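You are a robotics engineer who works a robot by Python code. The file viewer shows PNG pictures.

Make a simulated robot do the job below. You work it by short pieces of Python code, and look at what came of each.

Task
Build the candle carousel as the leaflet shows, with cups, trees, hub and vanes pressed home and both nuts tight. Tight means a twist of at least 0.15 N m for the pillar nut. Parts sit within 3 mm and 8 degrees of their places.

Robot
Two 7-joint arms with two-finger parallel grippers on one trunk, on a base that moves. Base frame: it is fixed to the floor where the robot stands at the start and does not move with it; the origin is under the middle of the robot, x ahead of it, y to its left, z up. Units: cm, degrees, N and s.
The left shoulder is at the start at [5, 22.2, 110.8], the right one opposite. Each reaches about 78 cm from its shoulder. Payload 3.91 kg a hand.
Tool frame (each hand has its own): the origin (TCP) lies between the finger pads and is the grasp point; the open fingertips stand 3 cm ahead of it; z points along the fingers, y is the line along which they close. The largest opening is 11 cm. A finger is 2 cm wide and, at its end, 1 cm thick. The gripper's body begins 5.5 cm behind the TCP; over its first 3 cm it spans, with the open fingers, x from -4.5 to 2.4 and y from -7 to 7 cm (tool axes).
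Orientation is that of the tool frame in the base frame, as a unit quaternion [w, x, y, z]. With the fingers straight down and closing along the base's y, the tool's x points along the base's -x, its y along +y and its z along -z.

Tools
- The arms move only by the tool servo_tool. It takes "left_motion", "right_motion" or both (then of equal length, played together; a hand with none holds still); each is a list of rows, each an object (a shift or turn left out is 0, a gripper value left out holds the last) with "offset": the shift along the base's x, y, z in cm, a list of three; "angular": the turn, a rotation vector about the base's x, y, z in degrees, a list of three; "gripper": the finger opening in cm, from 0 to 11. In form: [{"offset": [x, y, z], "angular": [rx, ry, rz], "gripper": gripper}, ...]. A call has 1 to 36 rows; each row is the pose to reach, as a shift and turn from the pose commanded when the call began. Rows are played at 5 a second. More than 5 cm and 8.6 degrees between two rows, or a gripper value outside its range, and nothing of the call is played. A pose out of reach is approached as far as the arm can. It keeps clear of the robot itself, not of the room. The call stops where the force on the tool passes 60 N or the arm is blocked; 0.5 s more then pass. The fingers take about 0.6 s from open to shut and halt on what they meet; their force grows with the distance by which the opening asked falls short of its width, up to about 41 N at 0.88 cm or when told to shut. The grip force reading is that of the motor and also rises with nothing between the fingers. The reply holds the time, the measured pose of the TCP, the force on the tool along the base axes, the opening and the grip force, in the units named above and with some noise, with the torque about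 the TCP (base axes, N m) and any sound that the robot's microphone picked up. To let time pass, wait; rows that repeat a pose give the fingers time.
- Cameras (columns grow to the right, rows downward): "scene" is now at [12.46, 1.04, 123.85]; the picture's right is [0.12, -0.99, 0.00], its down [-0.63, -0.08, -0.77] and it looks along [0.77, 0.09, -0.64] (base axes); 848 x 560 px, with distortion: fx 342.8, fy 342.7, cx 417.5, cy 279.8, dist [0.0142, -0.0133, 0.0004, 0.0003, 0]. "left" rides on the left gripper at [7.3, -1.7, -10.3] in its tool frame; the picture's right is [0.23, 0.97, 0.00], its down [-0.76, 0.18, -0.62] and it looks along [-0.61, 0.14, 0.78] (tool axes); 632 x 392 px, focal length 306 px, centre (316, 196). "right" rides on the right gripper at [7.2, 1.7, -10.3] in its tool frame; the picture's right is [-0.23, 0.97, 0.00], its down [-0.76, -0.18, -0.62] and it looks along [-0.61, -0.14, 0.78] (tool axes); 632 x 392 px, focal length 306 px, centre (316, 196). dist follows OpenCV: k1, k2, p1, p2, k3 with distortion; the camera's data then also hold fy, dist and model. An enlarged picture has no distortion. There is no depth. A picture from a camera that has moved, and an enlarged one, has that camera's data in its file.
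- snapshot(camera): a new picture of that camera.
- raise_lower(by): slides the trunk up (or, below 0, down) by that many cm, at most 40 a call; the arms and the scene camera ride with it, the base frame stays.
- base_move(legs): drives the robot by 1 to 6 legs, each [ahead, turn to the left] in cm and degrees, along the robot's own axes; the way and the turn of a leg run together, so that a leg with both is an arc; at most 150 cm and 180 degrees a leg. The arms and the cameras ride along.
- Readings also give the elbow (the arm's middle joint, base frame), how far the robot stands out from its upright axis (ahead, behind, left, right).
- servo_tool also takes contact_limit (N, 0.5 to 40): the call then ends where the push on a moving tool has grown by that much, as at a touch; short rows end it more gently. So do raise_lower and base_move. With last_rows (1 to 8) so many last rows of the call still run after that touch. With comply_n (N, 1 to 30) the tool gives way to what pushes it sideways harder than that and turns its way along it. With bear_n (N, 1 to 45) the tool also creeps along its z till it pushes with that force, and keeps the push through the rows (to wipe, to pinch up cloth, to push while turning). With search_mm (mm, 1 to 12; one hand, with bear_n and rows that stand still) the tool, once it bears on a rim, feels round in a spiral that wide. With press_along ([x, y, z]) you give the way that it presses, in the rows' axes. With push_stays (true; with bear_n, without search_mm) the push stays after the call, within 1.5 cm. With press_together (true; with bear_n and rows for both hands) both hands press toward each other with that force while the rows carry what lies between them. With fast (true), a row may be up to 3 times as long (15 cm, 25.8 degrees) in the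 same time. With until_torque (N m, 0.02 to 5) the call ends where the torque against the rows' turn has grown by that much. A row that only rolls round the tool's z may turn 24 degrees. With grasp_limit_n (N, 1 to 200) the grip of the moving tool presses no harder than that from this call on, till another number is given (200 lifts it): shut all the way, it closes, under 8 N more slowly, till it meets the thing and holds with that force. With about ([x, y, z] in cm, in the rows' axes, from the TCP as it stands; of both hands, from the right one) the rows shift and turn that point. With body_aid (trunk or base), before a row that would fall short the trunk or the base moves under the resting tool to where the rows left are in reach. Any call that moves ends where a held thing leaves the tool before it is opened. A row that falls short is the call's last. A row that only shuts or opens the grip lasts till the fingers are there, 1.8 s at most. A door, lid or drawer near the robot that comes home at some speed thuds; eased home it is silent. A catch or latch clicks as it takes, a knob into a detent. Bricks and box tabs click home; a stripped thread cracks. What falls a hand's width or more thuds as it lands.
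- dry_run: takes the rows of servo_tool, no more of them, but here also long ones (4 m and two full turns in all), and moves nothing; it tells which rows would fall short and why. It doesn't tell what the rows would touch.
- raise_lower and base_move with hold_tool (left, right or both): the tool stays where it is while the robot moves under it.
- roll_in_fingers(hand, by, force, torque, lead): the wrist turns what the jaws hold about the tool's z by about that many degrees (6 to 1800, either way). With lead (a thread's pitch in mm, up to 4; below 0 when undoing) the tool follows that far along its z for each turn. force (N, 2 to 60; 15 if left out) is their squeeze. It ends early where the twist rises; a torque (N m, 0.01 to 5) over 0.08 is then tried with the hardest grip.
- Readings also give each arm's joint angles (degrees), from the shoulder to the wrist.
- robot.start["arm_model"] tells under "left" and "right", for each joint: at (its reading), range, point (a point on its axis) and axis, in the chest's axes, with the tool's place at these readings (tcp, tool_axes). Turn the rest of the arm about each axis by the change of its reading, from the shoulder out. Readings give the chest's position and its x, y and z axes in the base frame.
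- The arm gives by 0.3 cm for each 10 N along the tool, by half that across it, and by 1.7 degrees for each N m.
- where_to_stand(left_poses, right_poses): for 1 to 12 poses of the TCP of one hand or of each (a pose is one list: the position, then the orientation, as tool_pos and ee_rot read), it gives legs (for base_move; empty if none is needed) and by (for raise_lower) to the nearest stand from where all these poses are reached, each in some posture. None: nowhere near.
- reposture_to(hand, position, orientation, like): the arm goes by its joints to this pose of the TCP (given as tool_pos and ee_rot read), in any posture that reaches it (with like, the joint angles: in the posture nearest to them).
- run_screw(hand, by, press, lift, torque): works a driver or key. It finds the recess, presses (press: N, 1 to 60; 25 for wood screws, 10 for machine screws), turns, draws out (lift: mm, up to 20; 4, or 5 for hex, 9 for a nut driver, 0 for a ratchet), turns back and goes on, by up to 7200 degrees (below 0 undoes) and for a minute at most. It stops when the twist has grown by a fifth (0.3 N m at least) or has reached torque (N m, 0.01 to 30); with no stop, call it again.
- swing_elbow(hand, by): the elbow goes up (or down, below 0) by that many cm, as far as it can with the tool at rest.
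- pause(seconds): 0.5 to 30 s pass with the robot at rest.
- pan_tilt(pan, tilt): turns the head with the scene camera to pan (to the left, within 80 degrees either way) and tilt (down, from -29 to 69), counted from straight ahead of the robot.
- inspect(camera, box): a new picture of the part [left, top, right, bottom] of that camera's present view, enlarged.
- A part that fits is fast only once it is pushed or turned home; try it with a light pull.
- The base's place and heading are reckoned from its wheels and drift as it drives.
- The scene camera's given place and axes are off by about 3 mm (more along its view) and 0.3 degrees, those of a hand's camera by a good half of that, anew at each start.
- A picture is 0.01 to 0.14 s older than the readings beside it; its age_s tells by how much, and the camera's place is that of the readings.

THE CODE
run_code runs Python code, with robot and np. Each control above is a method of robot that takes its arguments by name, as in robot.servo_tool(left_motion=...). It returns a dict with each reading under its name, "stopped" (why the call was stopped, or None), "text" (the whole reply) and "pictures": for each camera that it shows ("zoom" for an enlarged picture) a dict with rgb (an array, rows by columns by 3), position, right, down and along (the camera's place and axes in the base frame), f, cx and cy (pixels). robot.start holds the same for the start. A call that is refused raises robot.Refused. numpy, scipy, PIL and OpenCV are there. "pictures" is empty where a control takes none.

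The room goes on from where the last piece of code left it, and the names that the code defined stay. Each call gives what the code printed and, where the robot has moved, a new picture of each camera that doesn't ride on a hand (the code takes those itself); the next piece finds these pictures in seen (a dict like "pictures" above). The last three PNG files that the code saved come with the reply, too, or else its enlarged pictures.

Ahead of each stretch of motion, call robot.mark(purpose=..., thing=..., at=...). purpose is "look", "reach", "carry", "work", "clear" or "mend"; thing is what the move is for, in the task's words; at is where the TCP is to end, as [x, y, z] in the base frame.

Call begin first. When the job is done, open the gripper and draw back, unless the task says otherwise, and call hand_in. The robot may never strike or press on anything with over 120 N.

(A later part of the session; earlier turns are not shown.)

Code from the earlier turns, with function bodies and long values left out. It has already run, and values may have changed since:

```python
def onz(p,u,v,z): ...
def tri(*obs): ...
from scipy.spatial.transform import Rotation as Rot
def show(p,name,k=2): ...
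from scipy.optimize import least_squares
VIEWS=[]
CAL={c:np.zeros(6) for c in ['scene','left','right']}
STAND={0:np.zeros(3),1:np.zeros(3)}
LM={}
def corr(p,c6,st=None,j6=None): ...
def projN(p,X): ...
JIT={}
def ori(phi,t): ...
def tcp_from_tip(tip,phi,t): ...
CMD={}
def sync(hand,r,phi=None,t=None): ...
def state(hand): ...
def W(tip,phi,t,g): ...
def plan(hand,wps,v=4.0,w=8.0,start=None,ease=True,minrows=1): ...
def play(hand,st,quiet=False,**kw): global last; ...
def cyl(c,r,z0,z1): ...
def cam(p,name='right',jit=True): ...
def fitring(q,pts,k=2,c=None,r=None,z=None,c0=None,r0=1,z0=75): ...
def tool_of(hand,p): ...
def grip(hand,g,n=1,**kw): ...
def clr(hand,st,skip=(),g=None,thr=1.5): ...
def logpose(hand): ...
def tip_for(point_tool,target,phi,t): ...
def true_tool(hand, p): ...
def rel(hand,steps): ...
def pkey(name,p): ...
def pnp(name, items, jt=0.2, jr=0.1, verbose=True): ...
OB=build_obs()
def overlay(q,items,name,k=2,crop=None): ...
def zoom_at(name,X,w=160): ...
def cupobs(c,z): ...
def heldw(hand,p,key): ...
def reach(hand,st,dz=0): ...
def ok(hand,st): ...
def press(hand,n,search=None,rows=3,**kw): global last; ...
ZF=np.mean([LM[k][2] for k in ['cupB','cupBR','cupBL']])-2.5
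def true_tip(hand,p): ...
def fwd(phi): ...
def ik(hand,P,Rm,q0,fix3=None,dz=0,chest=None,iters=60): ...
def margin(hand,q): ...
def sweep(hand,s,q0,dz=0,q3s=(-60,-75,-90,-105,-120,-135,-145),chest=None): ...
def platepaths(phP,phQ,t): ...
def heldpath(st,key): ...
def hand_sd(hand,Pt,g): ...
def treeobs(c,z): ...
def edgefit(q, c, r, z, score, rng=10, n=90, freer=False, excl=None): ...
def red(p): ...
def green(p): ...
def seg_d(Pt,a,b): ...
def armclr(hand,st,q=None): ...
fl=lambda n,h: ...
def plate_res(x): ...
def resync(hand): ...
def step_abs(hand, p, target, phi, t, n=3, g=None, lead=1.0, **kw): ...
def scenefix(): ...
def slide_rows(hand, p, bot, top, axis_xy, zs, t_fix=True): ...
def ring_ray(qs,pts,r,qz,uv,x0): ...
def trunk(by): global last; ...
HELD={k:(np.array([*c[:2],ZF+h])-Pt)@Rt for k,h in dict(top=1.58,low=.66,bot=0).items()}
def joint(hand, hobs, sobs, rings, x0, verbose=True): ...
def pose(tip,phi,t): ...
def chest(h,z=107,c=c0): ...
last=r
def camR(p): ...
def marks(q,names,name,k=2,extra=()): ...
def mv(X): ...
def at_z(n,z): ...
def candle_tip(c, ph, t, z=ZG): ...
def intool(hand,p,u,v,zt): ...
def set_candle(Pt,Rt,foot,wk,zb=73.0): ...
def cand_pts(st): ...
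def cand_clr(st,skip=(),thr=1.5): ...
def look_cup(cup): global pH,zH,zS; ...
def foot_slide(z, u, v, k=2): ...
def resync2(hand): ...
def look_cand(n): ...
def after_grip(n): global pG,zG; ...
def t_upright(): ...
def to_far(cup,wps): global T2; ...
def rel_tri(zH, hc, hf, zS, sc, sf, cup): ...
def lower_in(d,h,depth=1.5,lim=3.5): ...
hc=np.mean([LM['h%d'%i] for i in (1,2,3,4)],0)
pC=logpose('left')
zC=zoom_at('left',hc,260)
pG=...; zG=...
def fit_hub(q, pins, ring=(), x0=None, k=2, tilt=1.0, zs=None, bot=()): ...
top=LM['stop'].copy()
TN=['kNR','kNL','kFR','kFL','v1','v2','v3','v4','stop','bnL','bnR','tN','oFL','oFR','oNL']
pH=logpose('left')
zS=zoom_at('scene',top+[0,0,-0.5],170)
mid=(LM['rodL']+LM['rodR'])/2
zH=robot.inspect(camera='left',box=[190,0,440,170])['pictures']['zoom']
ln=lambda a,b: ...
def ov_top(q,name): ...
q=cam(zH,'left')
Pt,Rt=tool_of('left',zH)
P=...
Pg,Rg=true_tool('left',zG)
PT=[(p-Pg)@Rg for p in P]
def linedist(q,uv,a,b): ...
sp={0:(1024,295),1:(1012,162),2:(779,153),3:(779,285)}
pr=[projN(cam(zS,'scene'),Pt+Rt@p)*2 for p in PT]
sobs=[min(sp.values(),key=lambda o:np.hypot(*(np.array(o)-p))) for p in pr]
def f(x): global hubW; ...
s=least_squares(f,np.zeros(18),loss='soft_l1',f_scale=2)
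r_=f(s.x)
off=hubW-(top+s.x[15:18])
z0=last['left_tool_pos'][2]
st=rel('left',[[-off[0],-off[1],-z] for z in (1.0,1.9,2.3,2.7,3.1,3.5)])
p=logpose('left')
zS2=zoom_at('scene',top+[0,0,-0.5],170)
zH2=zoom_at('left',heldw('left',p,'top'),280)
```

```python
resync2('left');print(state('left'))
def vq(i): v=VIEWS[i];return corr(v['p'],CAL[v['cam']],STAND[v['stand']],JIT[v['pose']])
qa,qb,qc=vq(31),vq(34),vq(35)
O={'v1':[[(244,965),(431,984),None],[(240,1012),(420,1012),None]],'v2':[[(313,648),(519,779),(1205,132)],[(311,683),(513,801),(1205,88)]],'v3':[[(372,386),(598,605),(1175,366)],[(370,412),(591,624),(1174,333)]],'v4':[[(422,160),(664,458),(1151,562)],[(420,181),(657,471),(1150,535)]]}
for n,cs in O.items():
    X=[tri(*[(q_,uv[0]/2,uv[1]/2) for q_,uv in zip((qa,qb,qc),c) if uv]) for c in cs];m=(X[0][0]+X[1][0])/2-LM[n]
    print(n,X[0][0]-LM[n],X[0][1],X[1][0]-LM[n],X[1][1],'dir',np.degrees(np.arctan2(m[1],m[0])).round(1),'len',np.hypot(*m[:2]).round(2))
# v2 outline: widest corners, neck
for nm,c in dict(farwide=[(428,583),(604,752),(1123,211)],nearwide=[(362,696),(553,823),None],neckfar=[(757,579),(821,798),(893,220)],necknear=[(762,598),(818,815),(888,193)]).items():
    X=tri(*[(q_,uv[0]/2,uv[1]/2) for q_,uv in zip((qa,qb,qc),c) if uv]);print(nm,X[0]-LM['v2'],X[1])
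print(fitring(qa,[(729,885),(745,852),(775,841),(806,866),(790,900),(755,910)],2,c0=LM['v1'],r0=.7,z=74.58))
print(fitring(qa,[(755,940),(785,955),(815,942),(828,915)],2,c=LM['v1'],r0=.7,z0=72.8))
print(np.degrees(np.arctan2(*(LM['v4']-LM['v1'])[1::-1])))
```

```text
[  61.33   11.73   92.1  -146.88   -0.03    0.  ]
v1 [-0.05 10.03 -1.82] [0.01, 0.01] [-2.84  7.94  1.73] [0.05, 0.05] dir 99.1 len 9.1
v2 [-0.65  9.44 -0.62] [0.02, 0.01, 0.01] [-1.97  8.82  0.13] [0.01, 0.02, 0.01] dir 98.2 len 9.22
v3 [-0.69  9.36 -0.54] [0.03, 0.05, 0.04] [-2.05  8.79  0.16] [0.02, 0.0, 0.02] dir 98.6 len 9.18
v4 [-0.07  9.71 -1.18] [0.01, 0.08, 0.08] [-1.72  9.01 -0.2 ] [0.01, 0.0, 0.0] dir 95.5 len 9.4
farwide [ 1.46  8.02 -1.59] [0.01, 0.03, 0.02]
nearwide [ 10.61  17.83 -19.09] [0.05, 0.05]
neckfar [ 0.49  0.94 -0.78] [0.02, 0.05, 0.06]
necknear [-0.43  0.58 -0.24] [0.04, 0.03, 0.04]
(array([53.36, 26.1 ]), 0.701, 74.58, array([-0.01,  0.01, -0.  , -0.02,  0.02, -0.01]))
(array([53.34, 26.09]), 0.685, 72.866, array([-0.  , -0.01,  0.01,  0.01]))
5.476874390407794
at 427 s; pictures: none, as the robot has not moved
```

```python
def vane_pts(top,beta):
    u=np.array([np.cos(np.radians(beta)),np.sin(np.radians(beta)),0]);n=np.array([-u[1],u[0],0]);w=n*np.cos(np.radians(28))+np.array([0,0,np.sin(np.radians(28))])
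    P=[cyl(top,0.7,top[2]-1.77,top[2])]
    for r in np.arange(0.7,9.45,0.3):
        h=np.interp(r,[0.7,7.7,8.9,9.45],[0.5,2.45,1.5,0.1])
        P.append([top+[0,0,-0.7+dz]+u*r+w*h*f for f in np.linspace(-1,1,7) for dz in (-.15,.15)])
    return np.vstack(P)
VD=95.3
for n in ('v1','v2','v3','v4'): OB[n]=vane_pts(LM[n],VD)
AX=np.array([61.21,11.71,93.2]);OB['hub']=np.vstack([cyl(AX,2.68,91.6,93.2)]+[cyl(AX+1.9*np.array([np.cos(a),np.sin(a),0]),0.3,93.2,93.98) for a in np.radians(52.5+90*np.arange(4))])
PV=VD-184.8;s0=state('left');op=s0.copy();op[5]=6.6
def vtip(n): return np.array([*LM[n][:2],ZF+0.45])
tg=vtip('v2');hov=tg+[0,0.3,3.2]
st=plan('left',[W(s0[:3]+[0,0,3.2],s0[3],0,6.5),W([60.8,19,96],-122,0,5),W([60.2,26.8,92],-98,0,3.5),W(tg+[0,1.0,11],PV,0,3),W(hov,PV,0,3)],start=op)
full=np.vstack([st,W(tg,PV,0,2.8)])
print(np.round(st,1));print(clr('left',full,thr=2),reach('left',full).round(0));q=armclr('left',full);ok('left',full)
```

```text
[[  61.3   11.7   94.5 -146.9   -0.     6.6]
 [  61.2   13.5   95.8 -140.7    0.     6.1]
 [  61.    15.8   95.9 -132.8    0.     5.6]
 [  60.9   18.1   96.  -124.9    0.     5.2]
 [  60.7   20.7   95.8 -117.     0.     4.7]
 [  60.5   23.5   94.8 -109.1    0.     4.2]
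 [  60.3   26.1   93.  -101.3    0.     3.7]
 [  60.2   27.3   89.8  -94.     0.     3.3]
 [  60.1   27.7   85.9  -90.     0.     3. ]
 [  60.1   27.7   81.9  -89.5    0.     3. ]
 [  60.1   27.3   78.   -89.5    0.     3. ]
 [  60.1   27.    76.5  -89.5    0.     3. ]]
{('v2', 'finger'): (0.7, 12.0), ('hub', 'finger'): (1.03, 0.3), ('top', 'wrist'): (1.42, 12.0), ('top', 'body'): (1.61, 11.7), ('nutL', 'wrist'): (1.69, 12.0), ('nutL', 'body'): (1.94, 11.7), ('pilL', 'wrist'): (1.97, 12.0)} [38. 38. 37. 36. 35. 34. 33. 32. 31. 32. 32. 32. 34.]
arm clear 3.9 end q [  90.   73. -114.  118.   78.  -69.  -15.] elbow [ 49.  51. 106.]
at 427 s; pictures: scene
```

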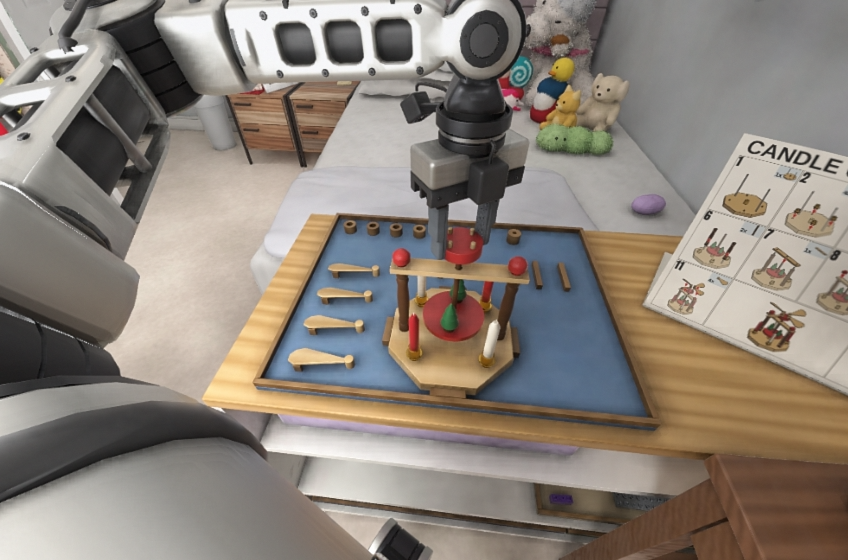

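```python
up=op+[0,0,2.8,0,0,0]
st=np.vstack([up,plan('left',[W([61.1,14,96.3],-138,0,6),W([60.8,20,96.2],-120,0,4.8),W([60.2,26.8,92],-98,0,3.5),W(tg+[0,1.0,11],PV,0,3),W(hov,PV,0,3)],start=up,ease=True)])
print(clr('left',st,thr=1.5))
robot.mark(purpose='clear',thing='hub',at=(CMD['left']['P']+[0,0,3]).tolist())
grip('left',6.6,quiet=True)
robot.mark(purpose='reach',thing='vane',at=tcp_from_tip(tg,PV,0).tolist())
play('left',st)
VN=['v1','v2','v3','v4','kFL','kNL','kFR','kNR','g1','g2','g3','g4','oFL','oNL']
def look_vane(n):
    global pC,zC
    pC=logpose('left');marks(cam(pC,'left'),VN,'a.png')
    zC=zoom_at('left',LM[n]+[0,1.5,0],260);overlay(cam(zC,'left'),[(LM[n],0.7,'cyan'),(vane_pts(LM[n],VD)[-420::2],0,'red')],'b.png')
look_vane('v2')
zS=zoom_at('scene',AX,150);show(zS,'c.png',2)
```

```text
{('hub', 'finger'): (1.38, 0.0)}
t 431.2 | pos [60.35, 27.0, 78.37] F [0.1, 0.2, -0.5] T [-0.02, 0.02, 0.0] open 3.05 gf 0.0 q [89.1, 74.8, -109.1, 119.5, 80.4, -73.0, -17.1] cz 106.96
  cmd-meas [-0.22  0.05  1.08] [ 0.19 -0.64 -0.13]
vs cmd: read [ 0.22 -0.05 -1.08] cam [ 0.16  0.05 -1.1 ] fk [ 0.03 -0.05 -1.14] rot cam [-0.16  0.67  0.16]
at 431 s; pictures: scene, a.png, b.png, c.png
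```

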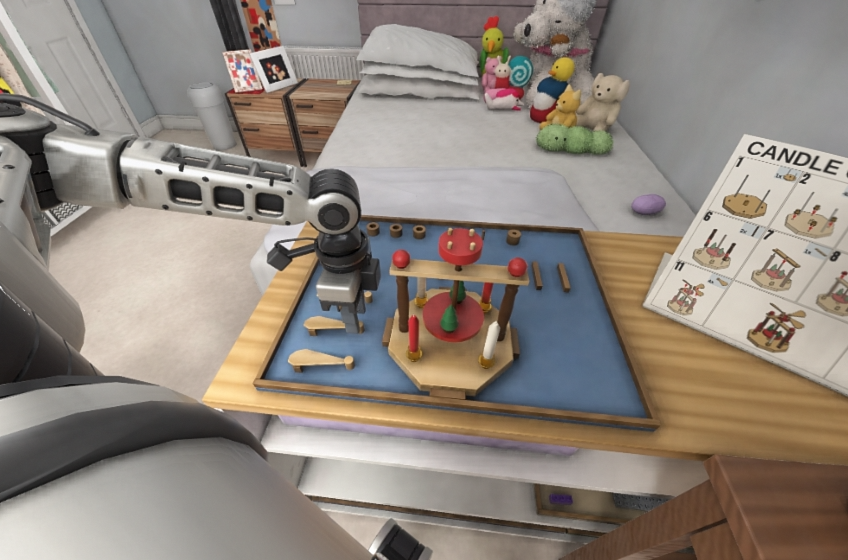

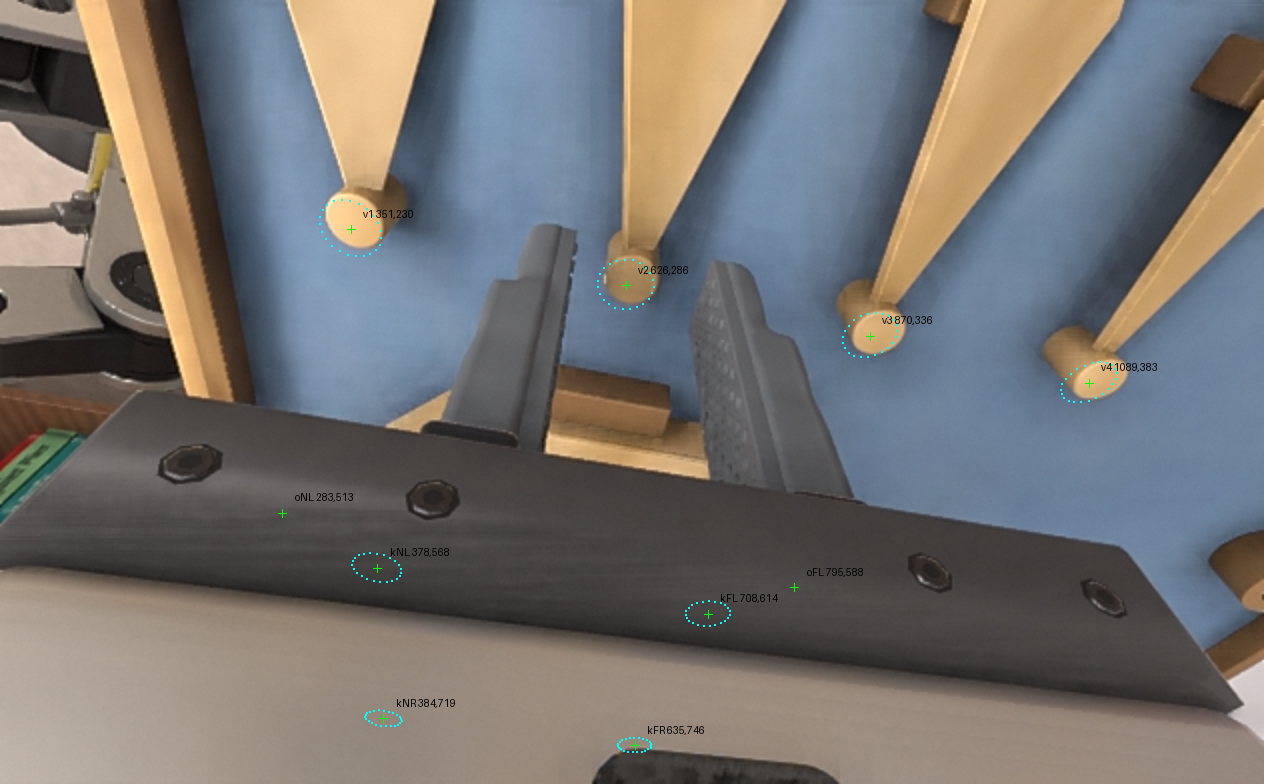

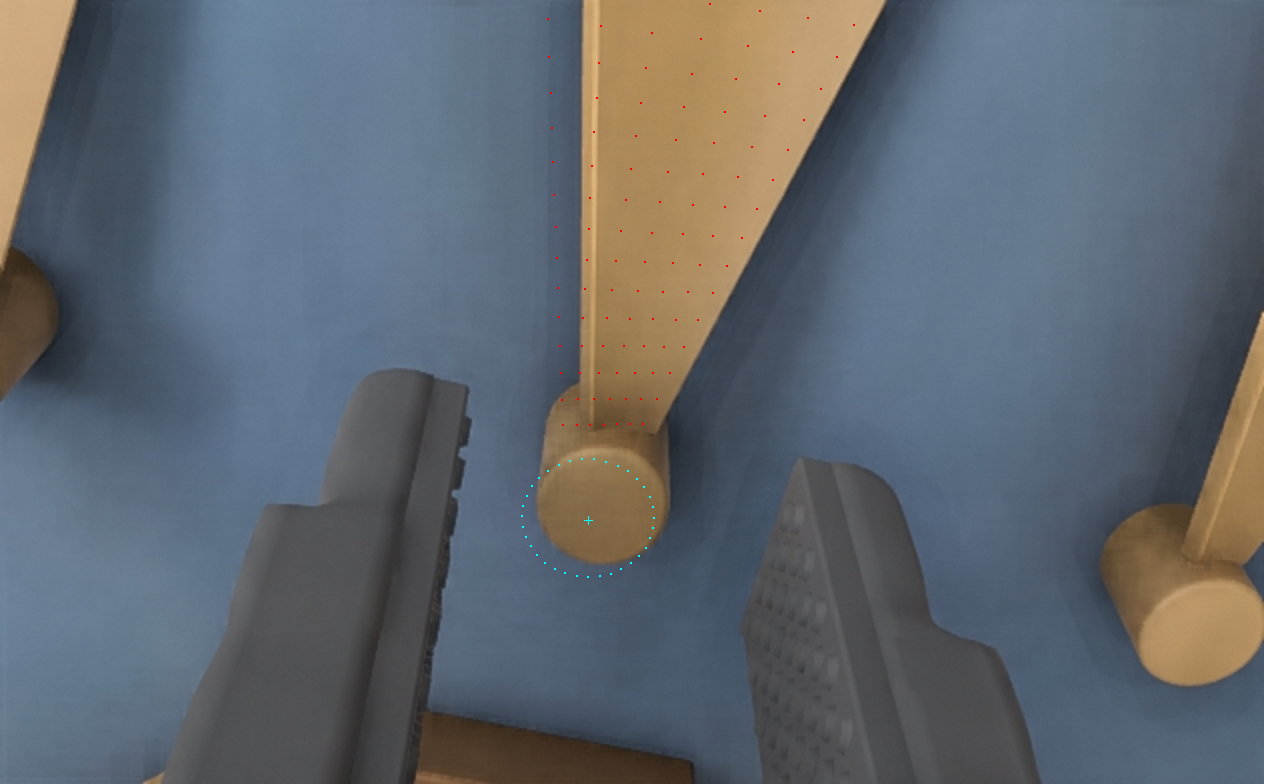

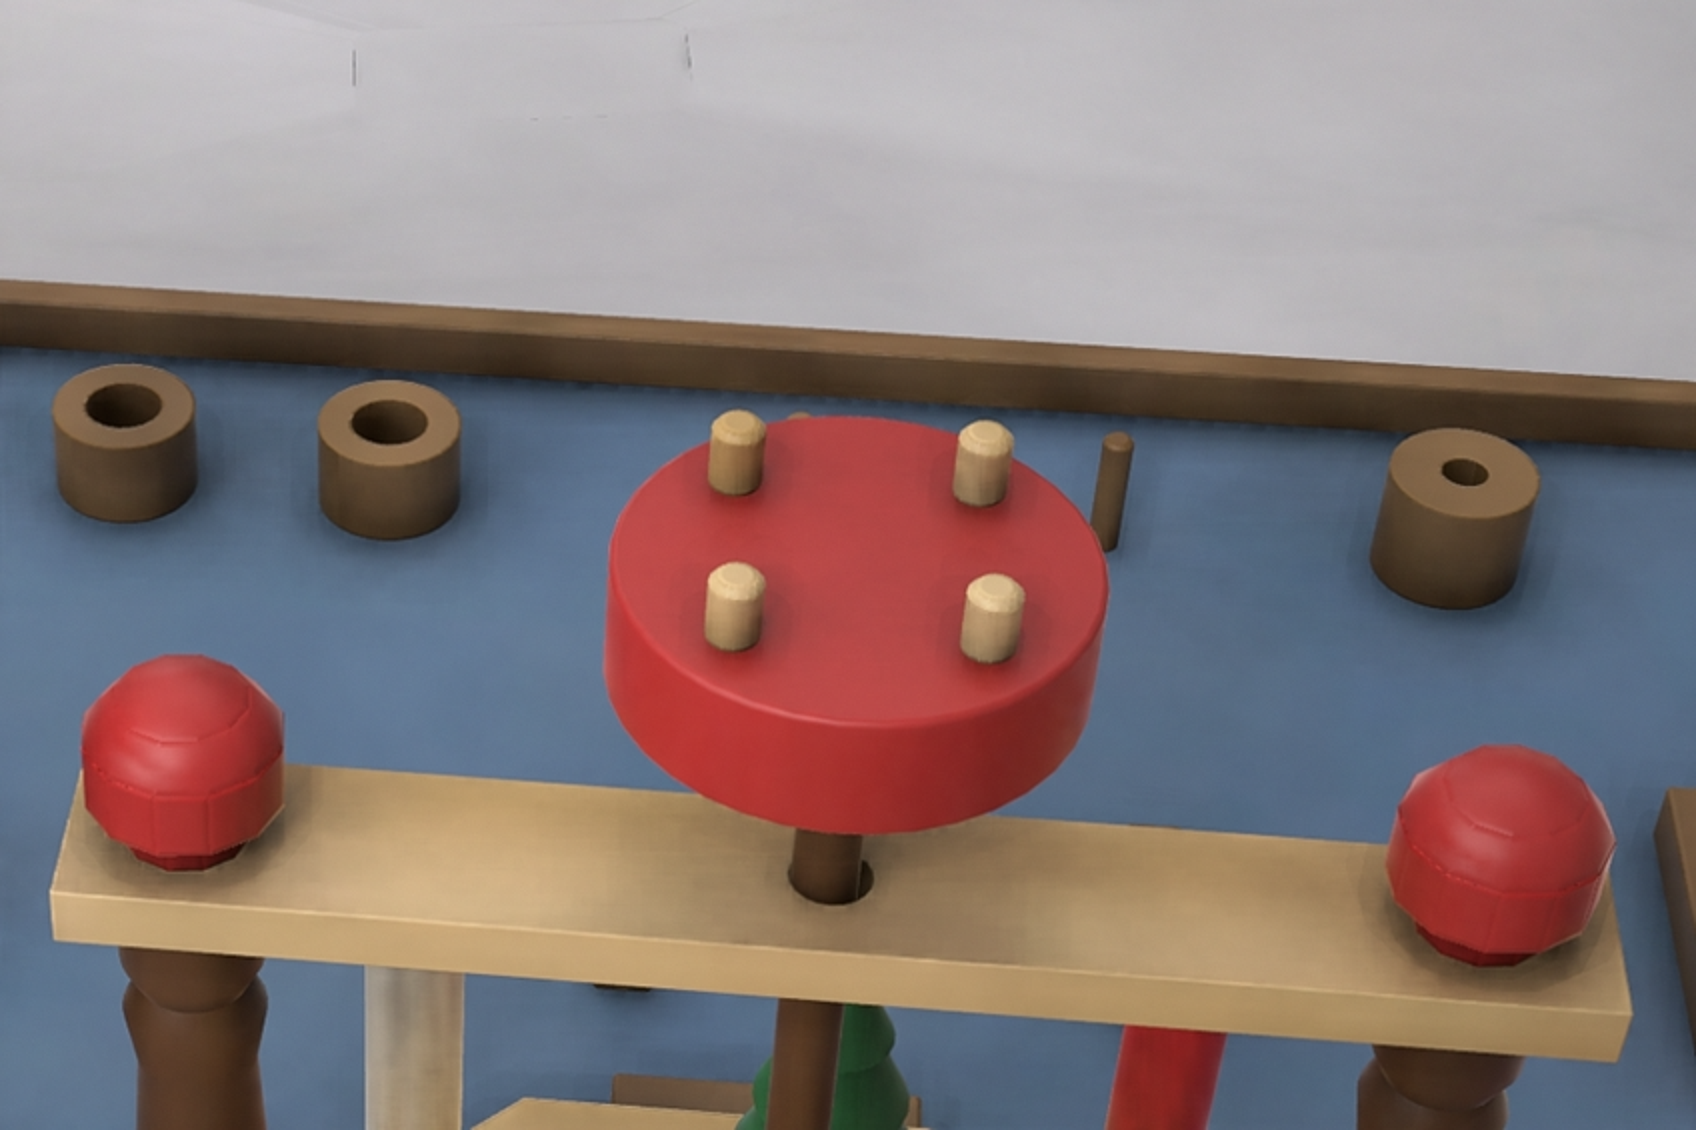

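```python
resync('left');sync('left',last,phi=PV);resync('left');print(state('left'))
pnp('left',[(zC,dict(v2=(603,506),v3=(1203,632)),2),(pC,dict(v1=(355,220),v4=(1100,379)),2)])
c=onz(cam(zC,'left'),603/2,506/2,74.57);print(c-LM['v2'],true_tip('left',zC)[0])
tg=np.array([*c[:2],ZF+0.45])
step_abs('left',zC,tg,PV,0,n=2,g=2.7,lead=1.5,contact_limit=4)
def after_vgrip(n):
    global pG,zG
    pG=logpose('left');marks(cam(pG,'left'),VN,'a.png')
    zG=zoom_at('left',LM[n]+[0,1.5,0],260);overlay(cam(zG,'left'),[(LM[n],0.7,'cyan')],'b.png')
if not last['stopped']:
    grip('left',0,grasp_limit_n=200);after_vgrip('v2')
```

```text
[ 60.22  26.99  75.34 -89.37   0.13   3.  ]
pnp left [-0.07 -0.25 -0.08 -0.02  0.07  0.06] rms px 0.48 n 4 max 1.14
[-0.01  0.    0.02] [60.17 26.84 75.28]
t 432.4 | pos [60.12, 26.93, 76.4] F [0.2, 0.3, -0.6] T [-0.02, 0.0, 0.01] open 2.68 gf 0.0 q [86.3, 73.7, -110.3, 119.1, 76.7, -69.9, -15.7] cz 106.96
  cmd-meas [ 0.05 -0.03 -0.09] [-0.08  0.08  0.27]
t 433.0 | pos [60.19, 26.95, 76.24] F [0.6, 0.0, 0.5] T [-0.03, -0.03, 0.04] open 1.3 gf 40.7 q [86.3, 73.6, -110.2, 118.8, 76.7, -69.9, -15.9] cz 106.96
  cmd-meas [-0.02 -0.05  0.07] [-0.09  0.24  0.27]
vs cmd: read [ 0.02  0.05 -0.07] cam [0.01 0.02 0.09] fk [-0.04 -0.   -0.03] rot cam [ 0.05 -0.3  -0.35]
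at 433 s; pictures: scene, a.png, b.png
```

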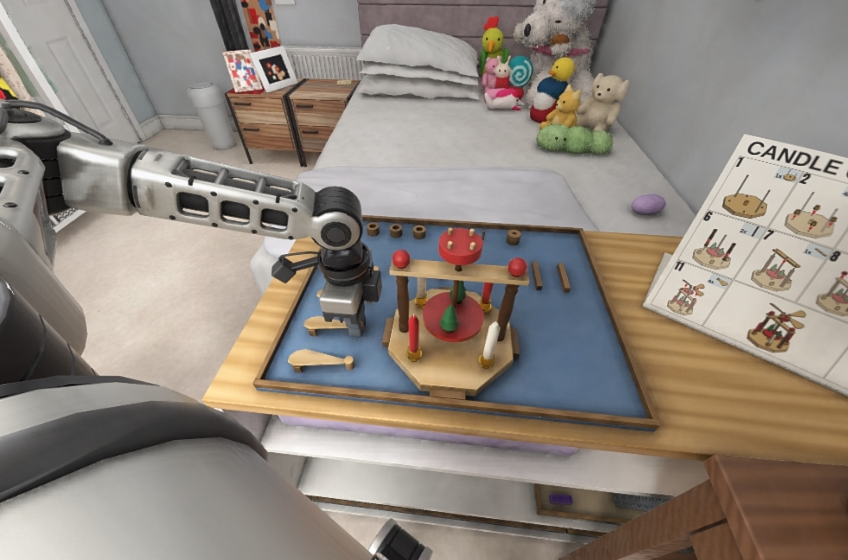

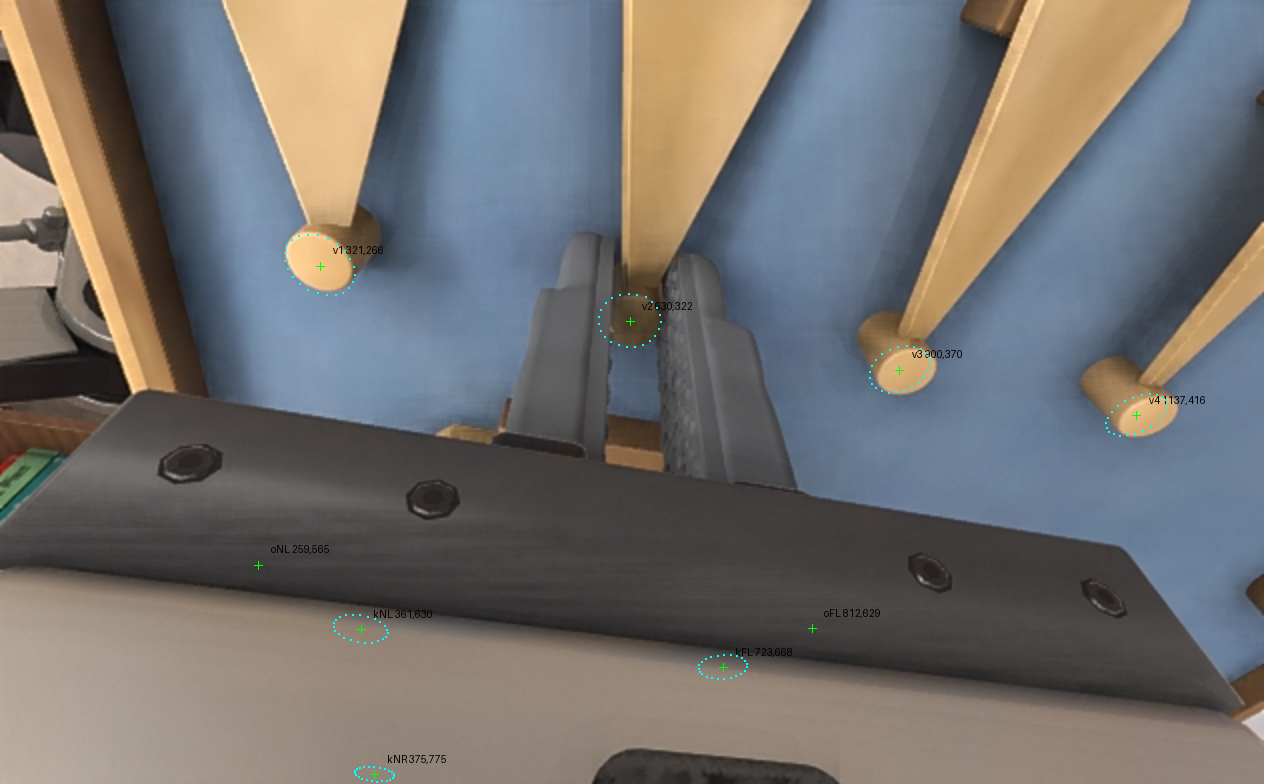

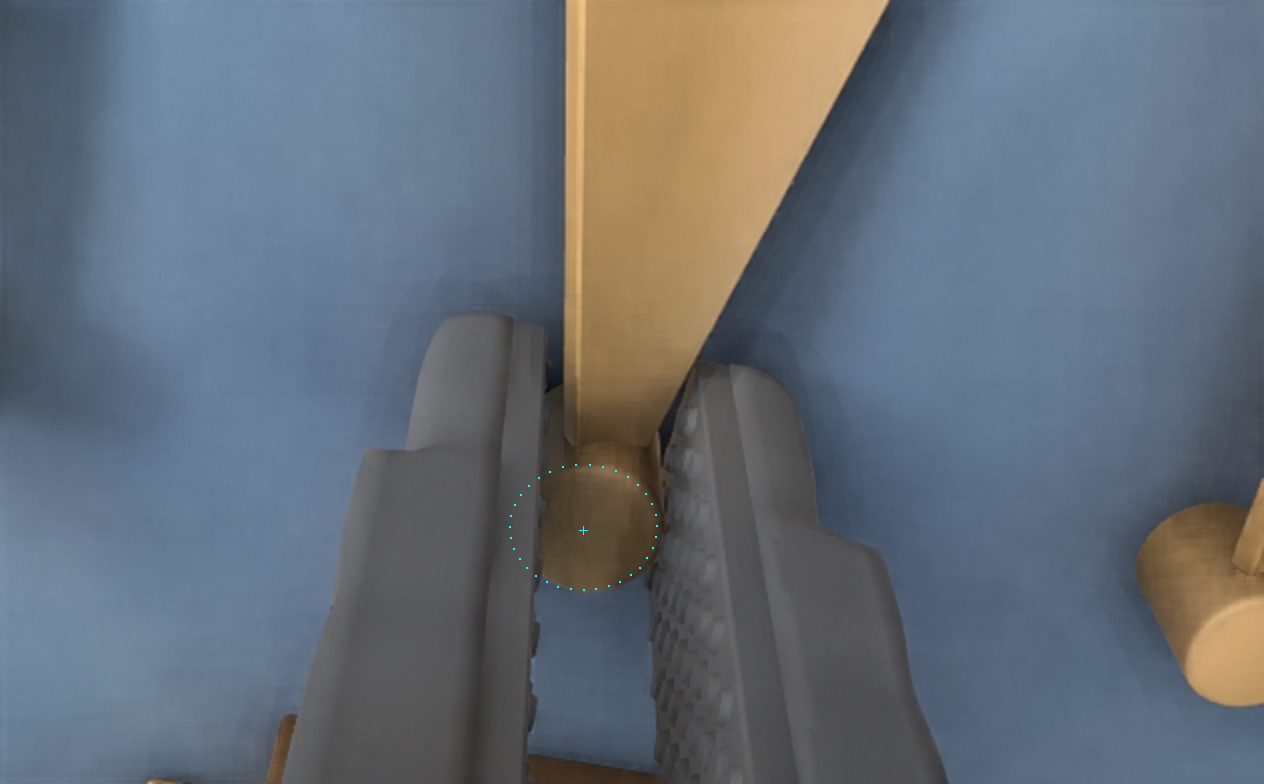

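```python
pnp('left',[(pG,dict(v1=(320,262),v3=(905,370),v4=(1146,415)),2)])
def vframe(beta): u=np.array([np.cos(np.radians(beta)),np.sin(np.radians(beta)),0]);return u,np.array([-u[1],u[0],0])
def edge_res(q,top,beta,e,uv):
    u,n=vframe(beta);A=[projN(q,top+u*r+n*(e[0]+e[1]*r)+[0,0,e[2]+e[3]*r])*2 for r in (1,4)];t=(A[1]-A[0])/np.linalg.norm(A[1]-A[0]);d=np.array(uv)-A[0];return d[0]*t[1]-d[1]*t[0]
qC,qG=cam(pC,'left'),cam(pG,'left')
EL=[(qC,'v1',(287,0)),(qC,'v1',(343,186)),(qC,'v2',(631,0)),(qC,'v2',(629,247)),(qC,'v3',(969,0)),(qC,'v3',(879,300)),(qC,'v4',(1264,104)),(qC,'v4',(1099,348)),(qG,'v1',(224,0)),(qG,'v1',(309,224)),(qG,'v3',(1026,0)),(qG,'v3',(909,335)),(cam(zC,'left'),'v2',(598,0)),(cam(zC,'left'),'v2',(593,425))]
ER=[(qC,'v2',(784,0)),(qC,'v2',(656,249)),(qC,'v3',(1119,22)),(qC,'v3',(898,305)),(qC,'v4',(1264,209)),(qC,'v4',(1112,350)),(qG,'v3',(1186,24)),(qG,'v3',(927,340)),(cam(zC,'left'),'v2',(885,0)),(cam(zC,'left'),'v2',(664,422))]
EDGE=[]
for E,x0 in ((EL,[.2,.2,-.4,.1]),(ER,[-.2,-.2,-.7,-.1])):
    s=least_squares(lambda e:[edge_res(q_,LM[n],VD,e,uv) for q_,n,uv in E],x0,loss='soft_l1');EDGE.append(s.x);print(s.x,np.round(s.fun,1))
print('asymmetry deg',np.degrees((EDGE[0][1]+EDGE[1][1])/2))
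def held_vane(z,ctr,L,R):
    q=cam(z,'left');Pt,Rt=true_tool('left',z);tp=onz(q,ctr[0]/2,ctr[1]/2,74.57)
    s=least_squares(lambda b:[edge_res(q,tp,b[0],EDGE[0],uv) for uv in L]+[edge_res(q,tp,b[0],EDGE[1],uv) for uv in R],[VD])
    HELD.clear();HELD.update(top=(tp-Pt)@Rt,bot=(tp-[0,0,1.77]-Pt)@Rt,tip=(tp+vframe(s.x[0])[0]*9.4-Pt)@Rt)
    a=HELD['tip']-HELD['top'];global VY;VY=float(np.degrees(np.arctan2(-a[1],a[0])))
    print('blade dir',s.x,np.round(s.fun,1),{k:np.round(v,2) for k,v in HELD.items()},'yaw vs camera side',VY,'tip z',(Pt+3*Rt[:,2])[2])
held_vane(zG,(590,530),[(583,0),(579,440)],[(889,0),(657,432)])
qs=cam(zS,'scene')
pnp('scene',[(zS,dict(bnL=(51,891),bnR=(1632,1014),g3=(124,405),g4=(390,422),pin1=(1118,440),hold=(1463,472)),2)],jt=0.15)
HUBD=[0.78,2.68,0.03]
xh,(Rh,PP)=fit_hub(cam(zS,'scene'),{0:(987,431),1:(738,421),2:(736,574),3:(996,585)},[(609,565),(640,645),(740,702),(860,723),(980,710),(1080,650),(1108,575),(1080,510),(860,416),(660,470)],[61.21,11.71,93.98,-37.5],zs=(93.98,0.04))
```

```text
pnp left [-0.01 -0.15 -0.11 -0.01  0.06  0.03] rms px 0.33 n 3 max 0.53
[ 0.11  0.22 -0.3   0.04] [ 0.8  1.7 -1.7 -0.9  6.2  0.5 -1.3  5.8  0.8 -0.8  1.2 -2.3 -2.6  0.4]
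[-0.32 -0.22 -0.63 -0.08] [ 1.2 -0.4  0.5 -2.1  1.6  3.  -1.9 -4.1 -0.4  0.6]
asymmetry deg 0.1436162186990312
blade dir [94.77] [-2.2 -0.6  2.2  1.4] {'top': array([-0.08, -0.04,  1.72]), 'bot': array([-0.08, -0.04,  3.49]), 'tip': array([ 9.32, -0.  ,  1.73])} yaw vs camera side -0.20753380746114647 tip z 73.29413775114645
pnp scene [ 0.02  0.01  0.02  0.06  0.16 -0.04] rms px 1.76 n 6 max 5.59
hub [ 61.31  11.74  94.   -37.94  -0.71  -0.15   0.84   2.69] sd [0.05 0.01 0.04 0.31 0.28 0.26 0.01 0.01] max res 3.1
at 433 s; pictures: none, as the robot has not moved
```

```python
from scipy.spatial import cKDTree
def vane_clr(st,skip=(),thr=1.5):
    dense=[st[0]]+[a+(b-a)*k for a,b in zip(st[:-1],st[1:]) for k in (.33,.66,1)];res={};TR={n:cKDTree(p) for n,p in OB.items() if n not in skip}
    V=vane_pts(np.zeros(3),0)*[1,-1,-1]+HELD['top']
    for i,s in enumerate(dense):
        Pw=tcp_from_tip(s[:3],s[3],s[4])+V@ori(s[3],s[4]).T
        for n,t in TR.items():
            d=t.query(Pw,distance_upper_bound=thr)[0].min()
            if d<res.get(n,(thr,))[0]: res[n]=(round(float(d),2),round(i/3,1))
    return res
OB.pop('v2')
def pin_at(beta): return np.array([xh[0]+1.9*np.cos(np.radians(beta)),xh[1]+1.9*np.sin(np.radians(beta)),94.0])
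beta=xh[3];ph=beta-184.8-VY;pin=pin_at(beta)
tipT=tip_for(HELD['bot'],pin+[0.1,0.1,1.5],ph,0);s0=state('left')
lift=rel('left',[[0,0.1,2.0]])
st=np.vstack([lift,plan('left',[W(s0[:3]+[0.2,0.8,8],PV-4,0,0),W([61.5,26.5,91],-115,0,0),W([63,18.5,97.3],-170,0,0),W(tipT+[0,0.6,1.0],ph+7,0,0),W(tipT,ph,0,0)],start=lift[-1],w=8.3)])
print(len(st),clr('left',st,g=1.4),vane_clr(st));armclr('left',st);ok('left',np.vstack([st,st[-1]-[0,0,2.5,0,0,0]]))
robot.mark(purpose='carry',thing='vane',at=tcp_from_tip(tipT-[0,0,2.3],ph,0).tolist())
play('left',st)
def look_hub():
    global pH,zH,zS
    pH=logpose('left');zH=zoom_at('left',AX+[0,0,0.8]+(pin-AX)*[.6,.6,0],240);q=cam(zH,'left');b=heldw('left',zH,'bot');t=heldw('left',zH,'top')
    its=[(pin_at(xh[3]+90*i),0.3,'lime') for i in range(4)]+[(np.array([xh[0],xh[1],93.2]),2.68,'yellow'),(b,0.7,'cyan'),(t,0.7,'red')]
    overlay(q,its,'b.png');marks(cam(pH,'left'),TN+['bfL','bfR'],'a.png')
    zS=zoom_at('scene',AX+[0,0,0.8],150);overlay(cam(zS,'scene'),its+[(ln(t-[0,0,.7],heldw('left',zH,'tip')-[0,0,.7])[::2],0,'blue')],'c.png')
look_hub()
```

```text
20 {} {}
arm clear 5.6 end q [ 104.   43.  -88.  102.  103. -100. -137.] elbow [ 57.  38. 113.]
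t 437.5 | pos [63.02, 10.62, 98.97] F [0.1, 0.4, 0.1] T [-0.03, -0.03, 0.0] open 1.3 gf 41.1 q [106.1, 43.1, -89.6, 101.4, 104.3, -98.8, -137.2] cz 106.7
  cmd-meas [-0.07 -0.03  0.02] [ 0.21 -0.44  0.19]
vs cmd: read [ 0.07  0.03 -0.02] cam [0.02 0.31 0.07] fk [-0.16  0.15 -0.02] rot cam [-0.14  0.36 -0.29]
at 437 s; pictures: scene, b.png, a.png, c.png
```

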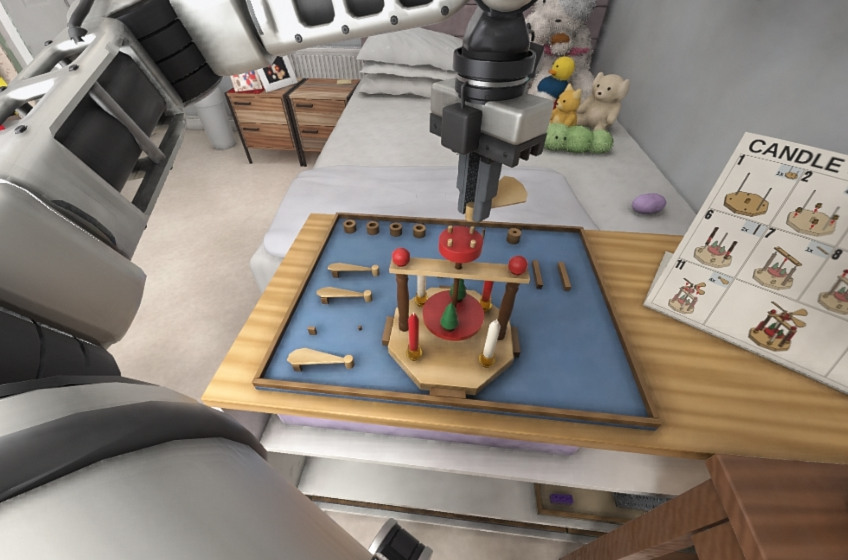

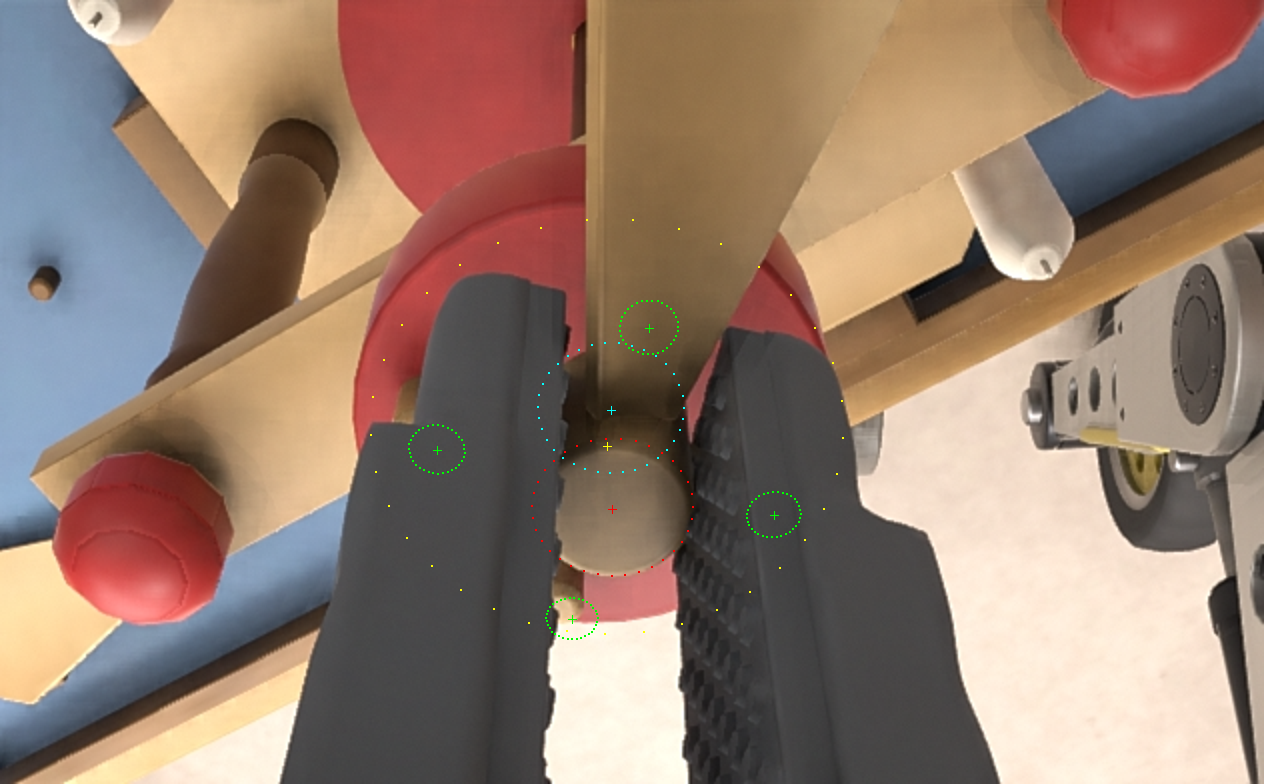

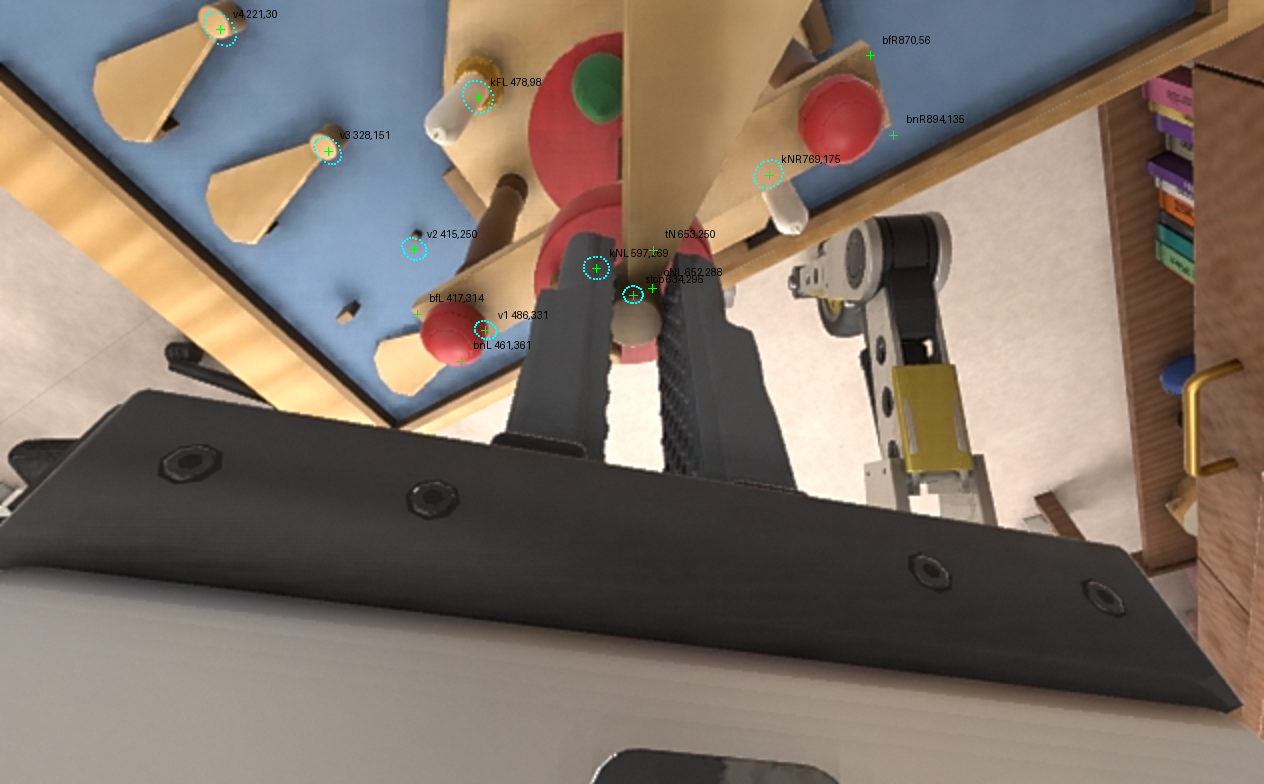

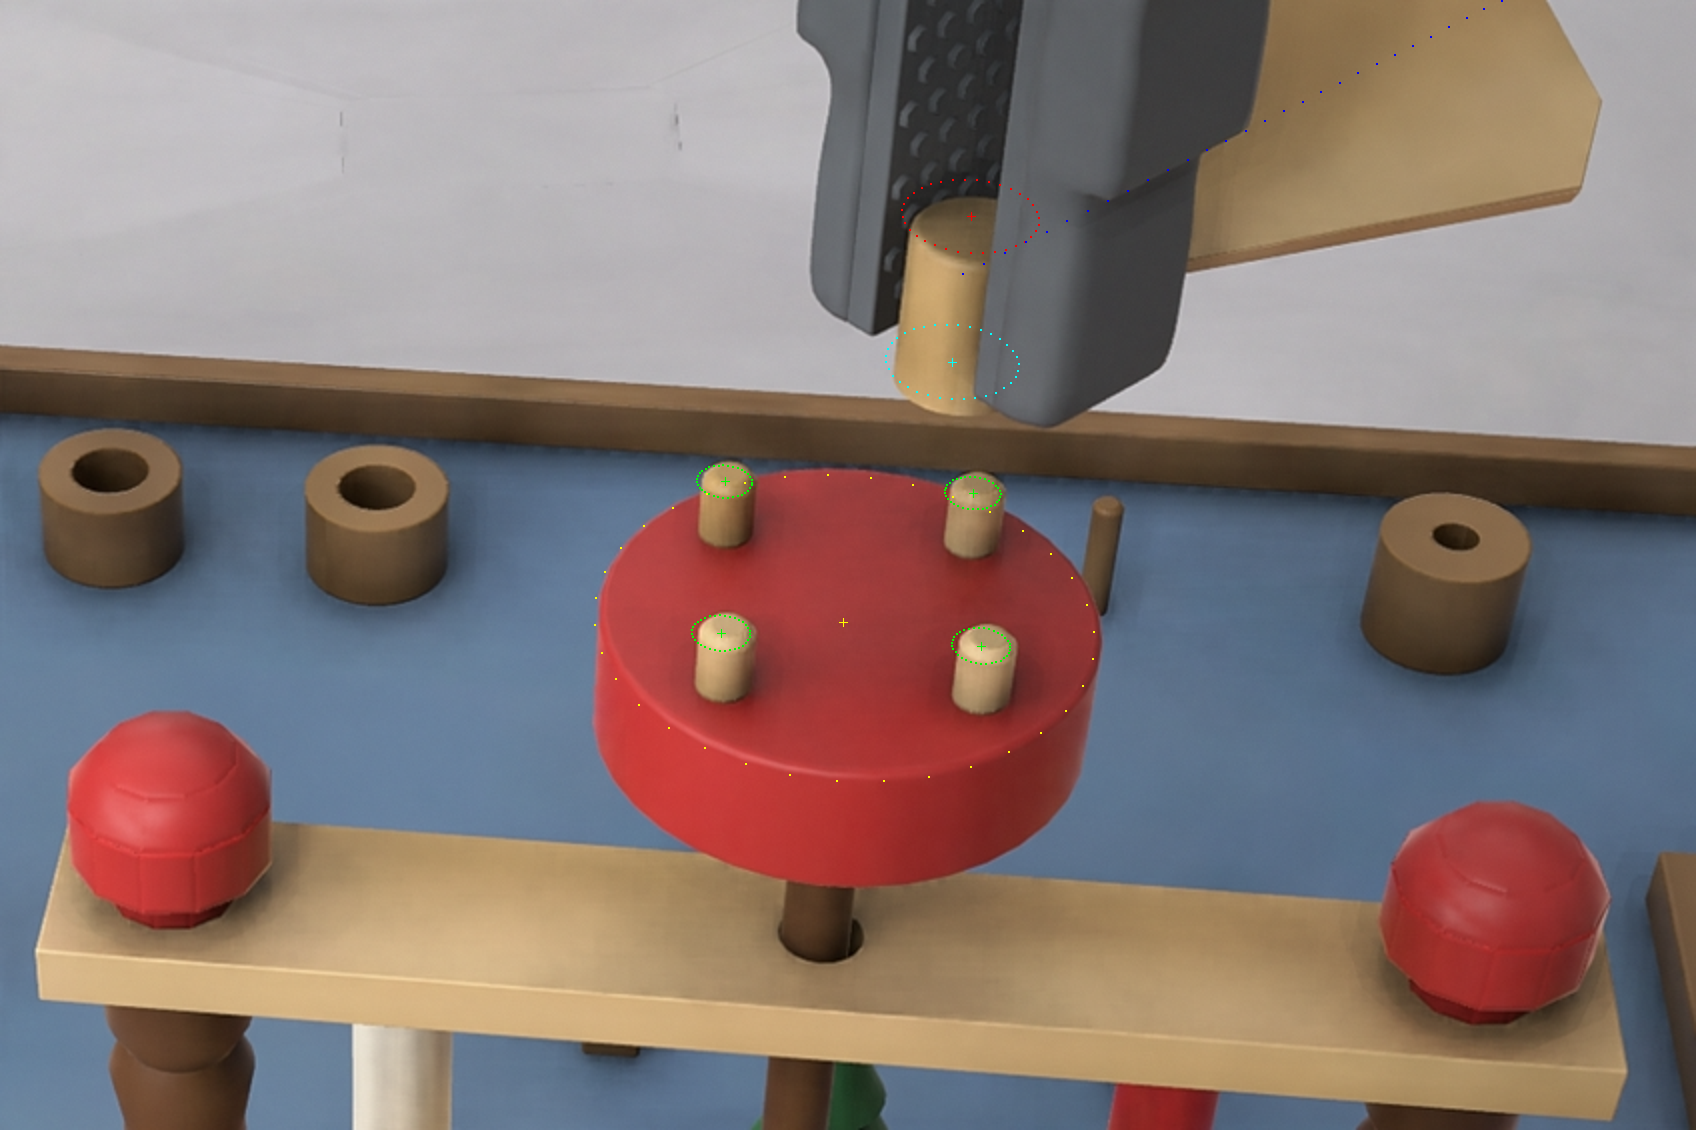

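```python
def vfit(k,hp={},hring=(),hbot=(),htop=None,sp={},sring=(),stop_=None,sbot=None,hl={},sl={},hb={},sb={},hlz={}):
    # k: index of the target pin. hp/sp: pin tops in hand/scene zoom, hb/sb: tops of mounted bosses, hl: landmarks in the whole hand picture
    global xh
    Pt,Rt=tool_of('left',zH);c=np.array(zH['position']);out_={}
    def f(x):
        jh,js,dt,hx=x[:6],x[6:12],x[12:15],x[15:19];qh=corr(zH,CAL['left'],None,jh);qs=corr(zS,CAL['scene'],None,js);qf=corr(pH,CAL['left'],None,jh)
        J=Rot.from_rotvec(np.radians(jh[3:])).as_matrix();Wd=lambda p:c+jh[:3]+J@(Pt+Rt@(p+dt)-c)
        Pn=lambda i,dz=0:hx[:3]+[1.9*np.cos(np.radians(hx[3]+90*i)),1.9*np.sin(np.radians(hx[3]+90*i)),dz]
        o=[jh/np.array([.2]*3+[.15]*3),js/np.array([.12]*3+[.08]*3),dt/np.array([.07,.04,.1]),(hx-[61.25,11.73,94.0,xh[3]])/[.12,.12,.08,30]]
        o+=[(projN(qh,Pn(i))*2-uv)/2 for i,uv in hp.items()]+[(projN(qs,Pn(i))*2-uv)/1.5 for i,uv in sp.items()]
        o+=[(projN(qh,Pn(i,BT))*2-uv)/2 for i,uv in hb.items()]+[(projN(qs,Pn(i,BT))*2-uv)/1.5 for i,uv in sb.items()]
        for q_,pts,dz in ((qh,hring,-0.82),(qh,hbot,-2.38),(qs,sring,-0.82)): o.append([(np.hypot(*(onz(q_,u/2,v/2,hx[2]+dz)-hx[:3])[:2])-2.68)/0.035 for u,v in pts])
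        if htop: o.append((projN(qh,Wd(HELD['top']))*2-htop)/1.5)
        if stop_: o.append((projN(qs,Wd(HELD['top']))*2-stop_)/2)
        if sbot: o.append((projN(qs,Wd(HELD['bot']))*2-sbot)/2)
        o+=[(projN(qf,LM[n])*2-uv)/1.5 for n,uv in hl.items()]+[(projN(qh,LM[n])*2-uv)/3 for n,uv in hlz.items()]+[(projN(qs,LM[n])*2-uv)/2.5 for n,uv in sl.items()]
        out_.update(b=Wd(HELD['bot']),t=Wd(HELD['top']),tip=Wd(HELD['tip']),pin=Pn(k));return np.concatenate(o)
    s=least_squares(f,np.concatenate([np.zeros(15),[61.25,11.73,94.0,xh[3]]]),loss='soft_l1',f_scale=2);r_=f(s.x)
    print('jh',s.x[:6],'js',s.x[6:12],'dt',s.x[12:15],'hub',s.x[15:]);print('res',np.round(r_[19:],1))
    JIT[pkey('left',zH)]=s.x[:6];JIT[pkey('scene',zS)]=s.x[6:12];xh=s.x[15:19].copy()
    for kk in HELD: HELD[kk]=HELD[kk]+s.x[12:15]
    off=out_['b']-out_['pin'];a=out_['tip']-out_['t'];dy=(np.degrees(np.arctan2(a[1],a[0]))-xh[3]-90*k+180)%360-180
    print('boss bottom - pin top',off,'blade minus radial',round(dy,1),'axis lean',np.degrees((out_['t']-out_['b'])[:2]/1.77))
    its=[(pin_at(xh[3]+90*i)+[0,0,xh[2]-94],0.22,'lime') for i in range(4)]+[(xh[:3]-[0,0,.82],2.68,'yellow'),(out_['b'],0.69,'cyan'),(out_['t'],0.69,'red')]
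    overlay(cam(zH,'left'),its,'b.png');overlay(cam(zS,'scene'),its,'c.png',crop=(450,50,1350,900))
    return off,dy
BT=0.95
off,dy=vfit(0,hp={2:(567,607)},hring=[(585,203),(520,212),(440,258),(385,330),(620,622),(670,612)],hbot=[(585,145),(500,160),(420,212)],htop=(617,513),
 sp={0:(977,484),1:(727,473),2:(726,625),3:(986,637)},sring=[(599,615),(640,705),(740,755),(860,775),(980,760),(1070,700),(1101,630),(850,468),(660,515)],stop_=(977,231),sbot=(960,377),
 hl=dict(v4=(216,21),v3=(325,146),bfR=(864,46),bnR=(890,125)),hlz=dict(bfL=(32,478)),sl=dict(bnL=(36,948),bnR=(1628,1072),g3=(110,470),g4=(378,486),pin1=(1108,504)))
```

```text
jh [-0.28 -0.07  0.01  0.06  0.09 -0.07] js [ 0.04 -0.   -0.06  0.02  0.09  0.03] dt [-0.05  0.05  0.06] hub [ 61.25  11.73  94.05 -37.47]
res [-2.3  0.2 -0.3 -0.1  0.3  0.4  0.1  0.5  0.8  0.1 -0.3  0.2 -1.2 -2.3
  0.3 -0.   0.4  1.6  2.5 -0.4  2.4  0.2 -0.4  0.1 -1.3  0.5  0.6 -1.4
  0.4 -0.4 -0.1 -0.4 -1.  -0.2 -0.6  1.7 -0.6  0.2  1.8 -0.4  0.5  0.7
  0.  -1.3 -0.3 -0.1 -0.2 -0.2  0.5 -0.1  0.4  0.3 -1.3  0.7]
boss bottom - pin top [-0.22  0.34  1.48] blade minus radial -0.8 axis lean [ 0.32 -0.12]
at 437 s; pictures: b.png, c.png
```

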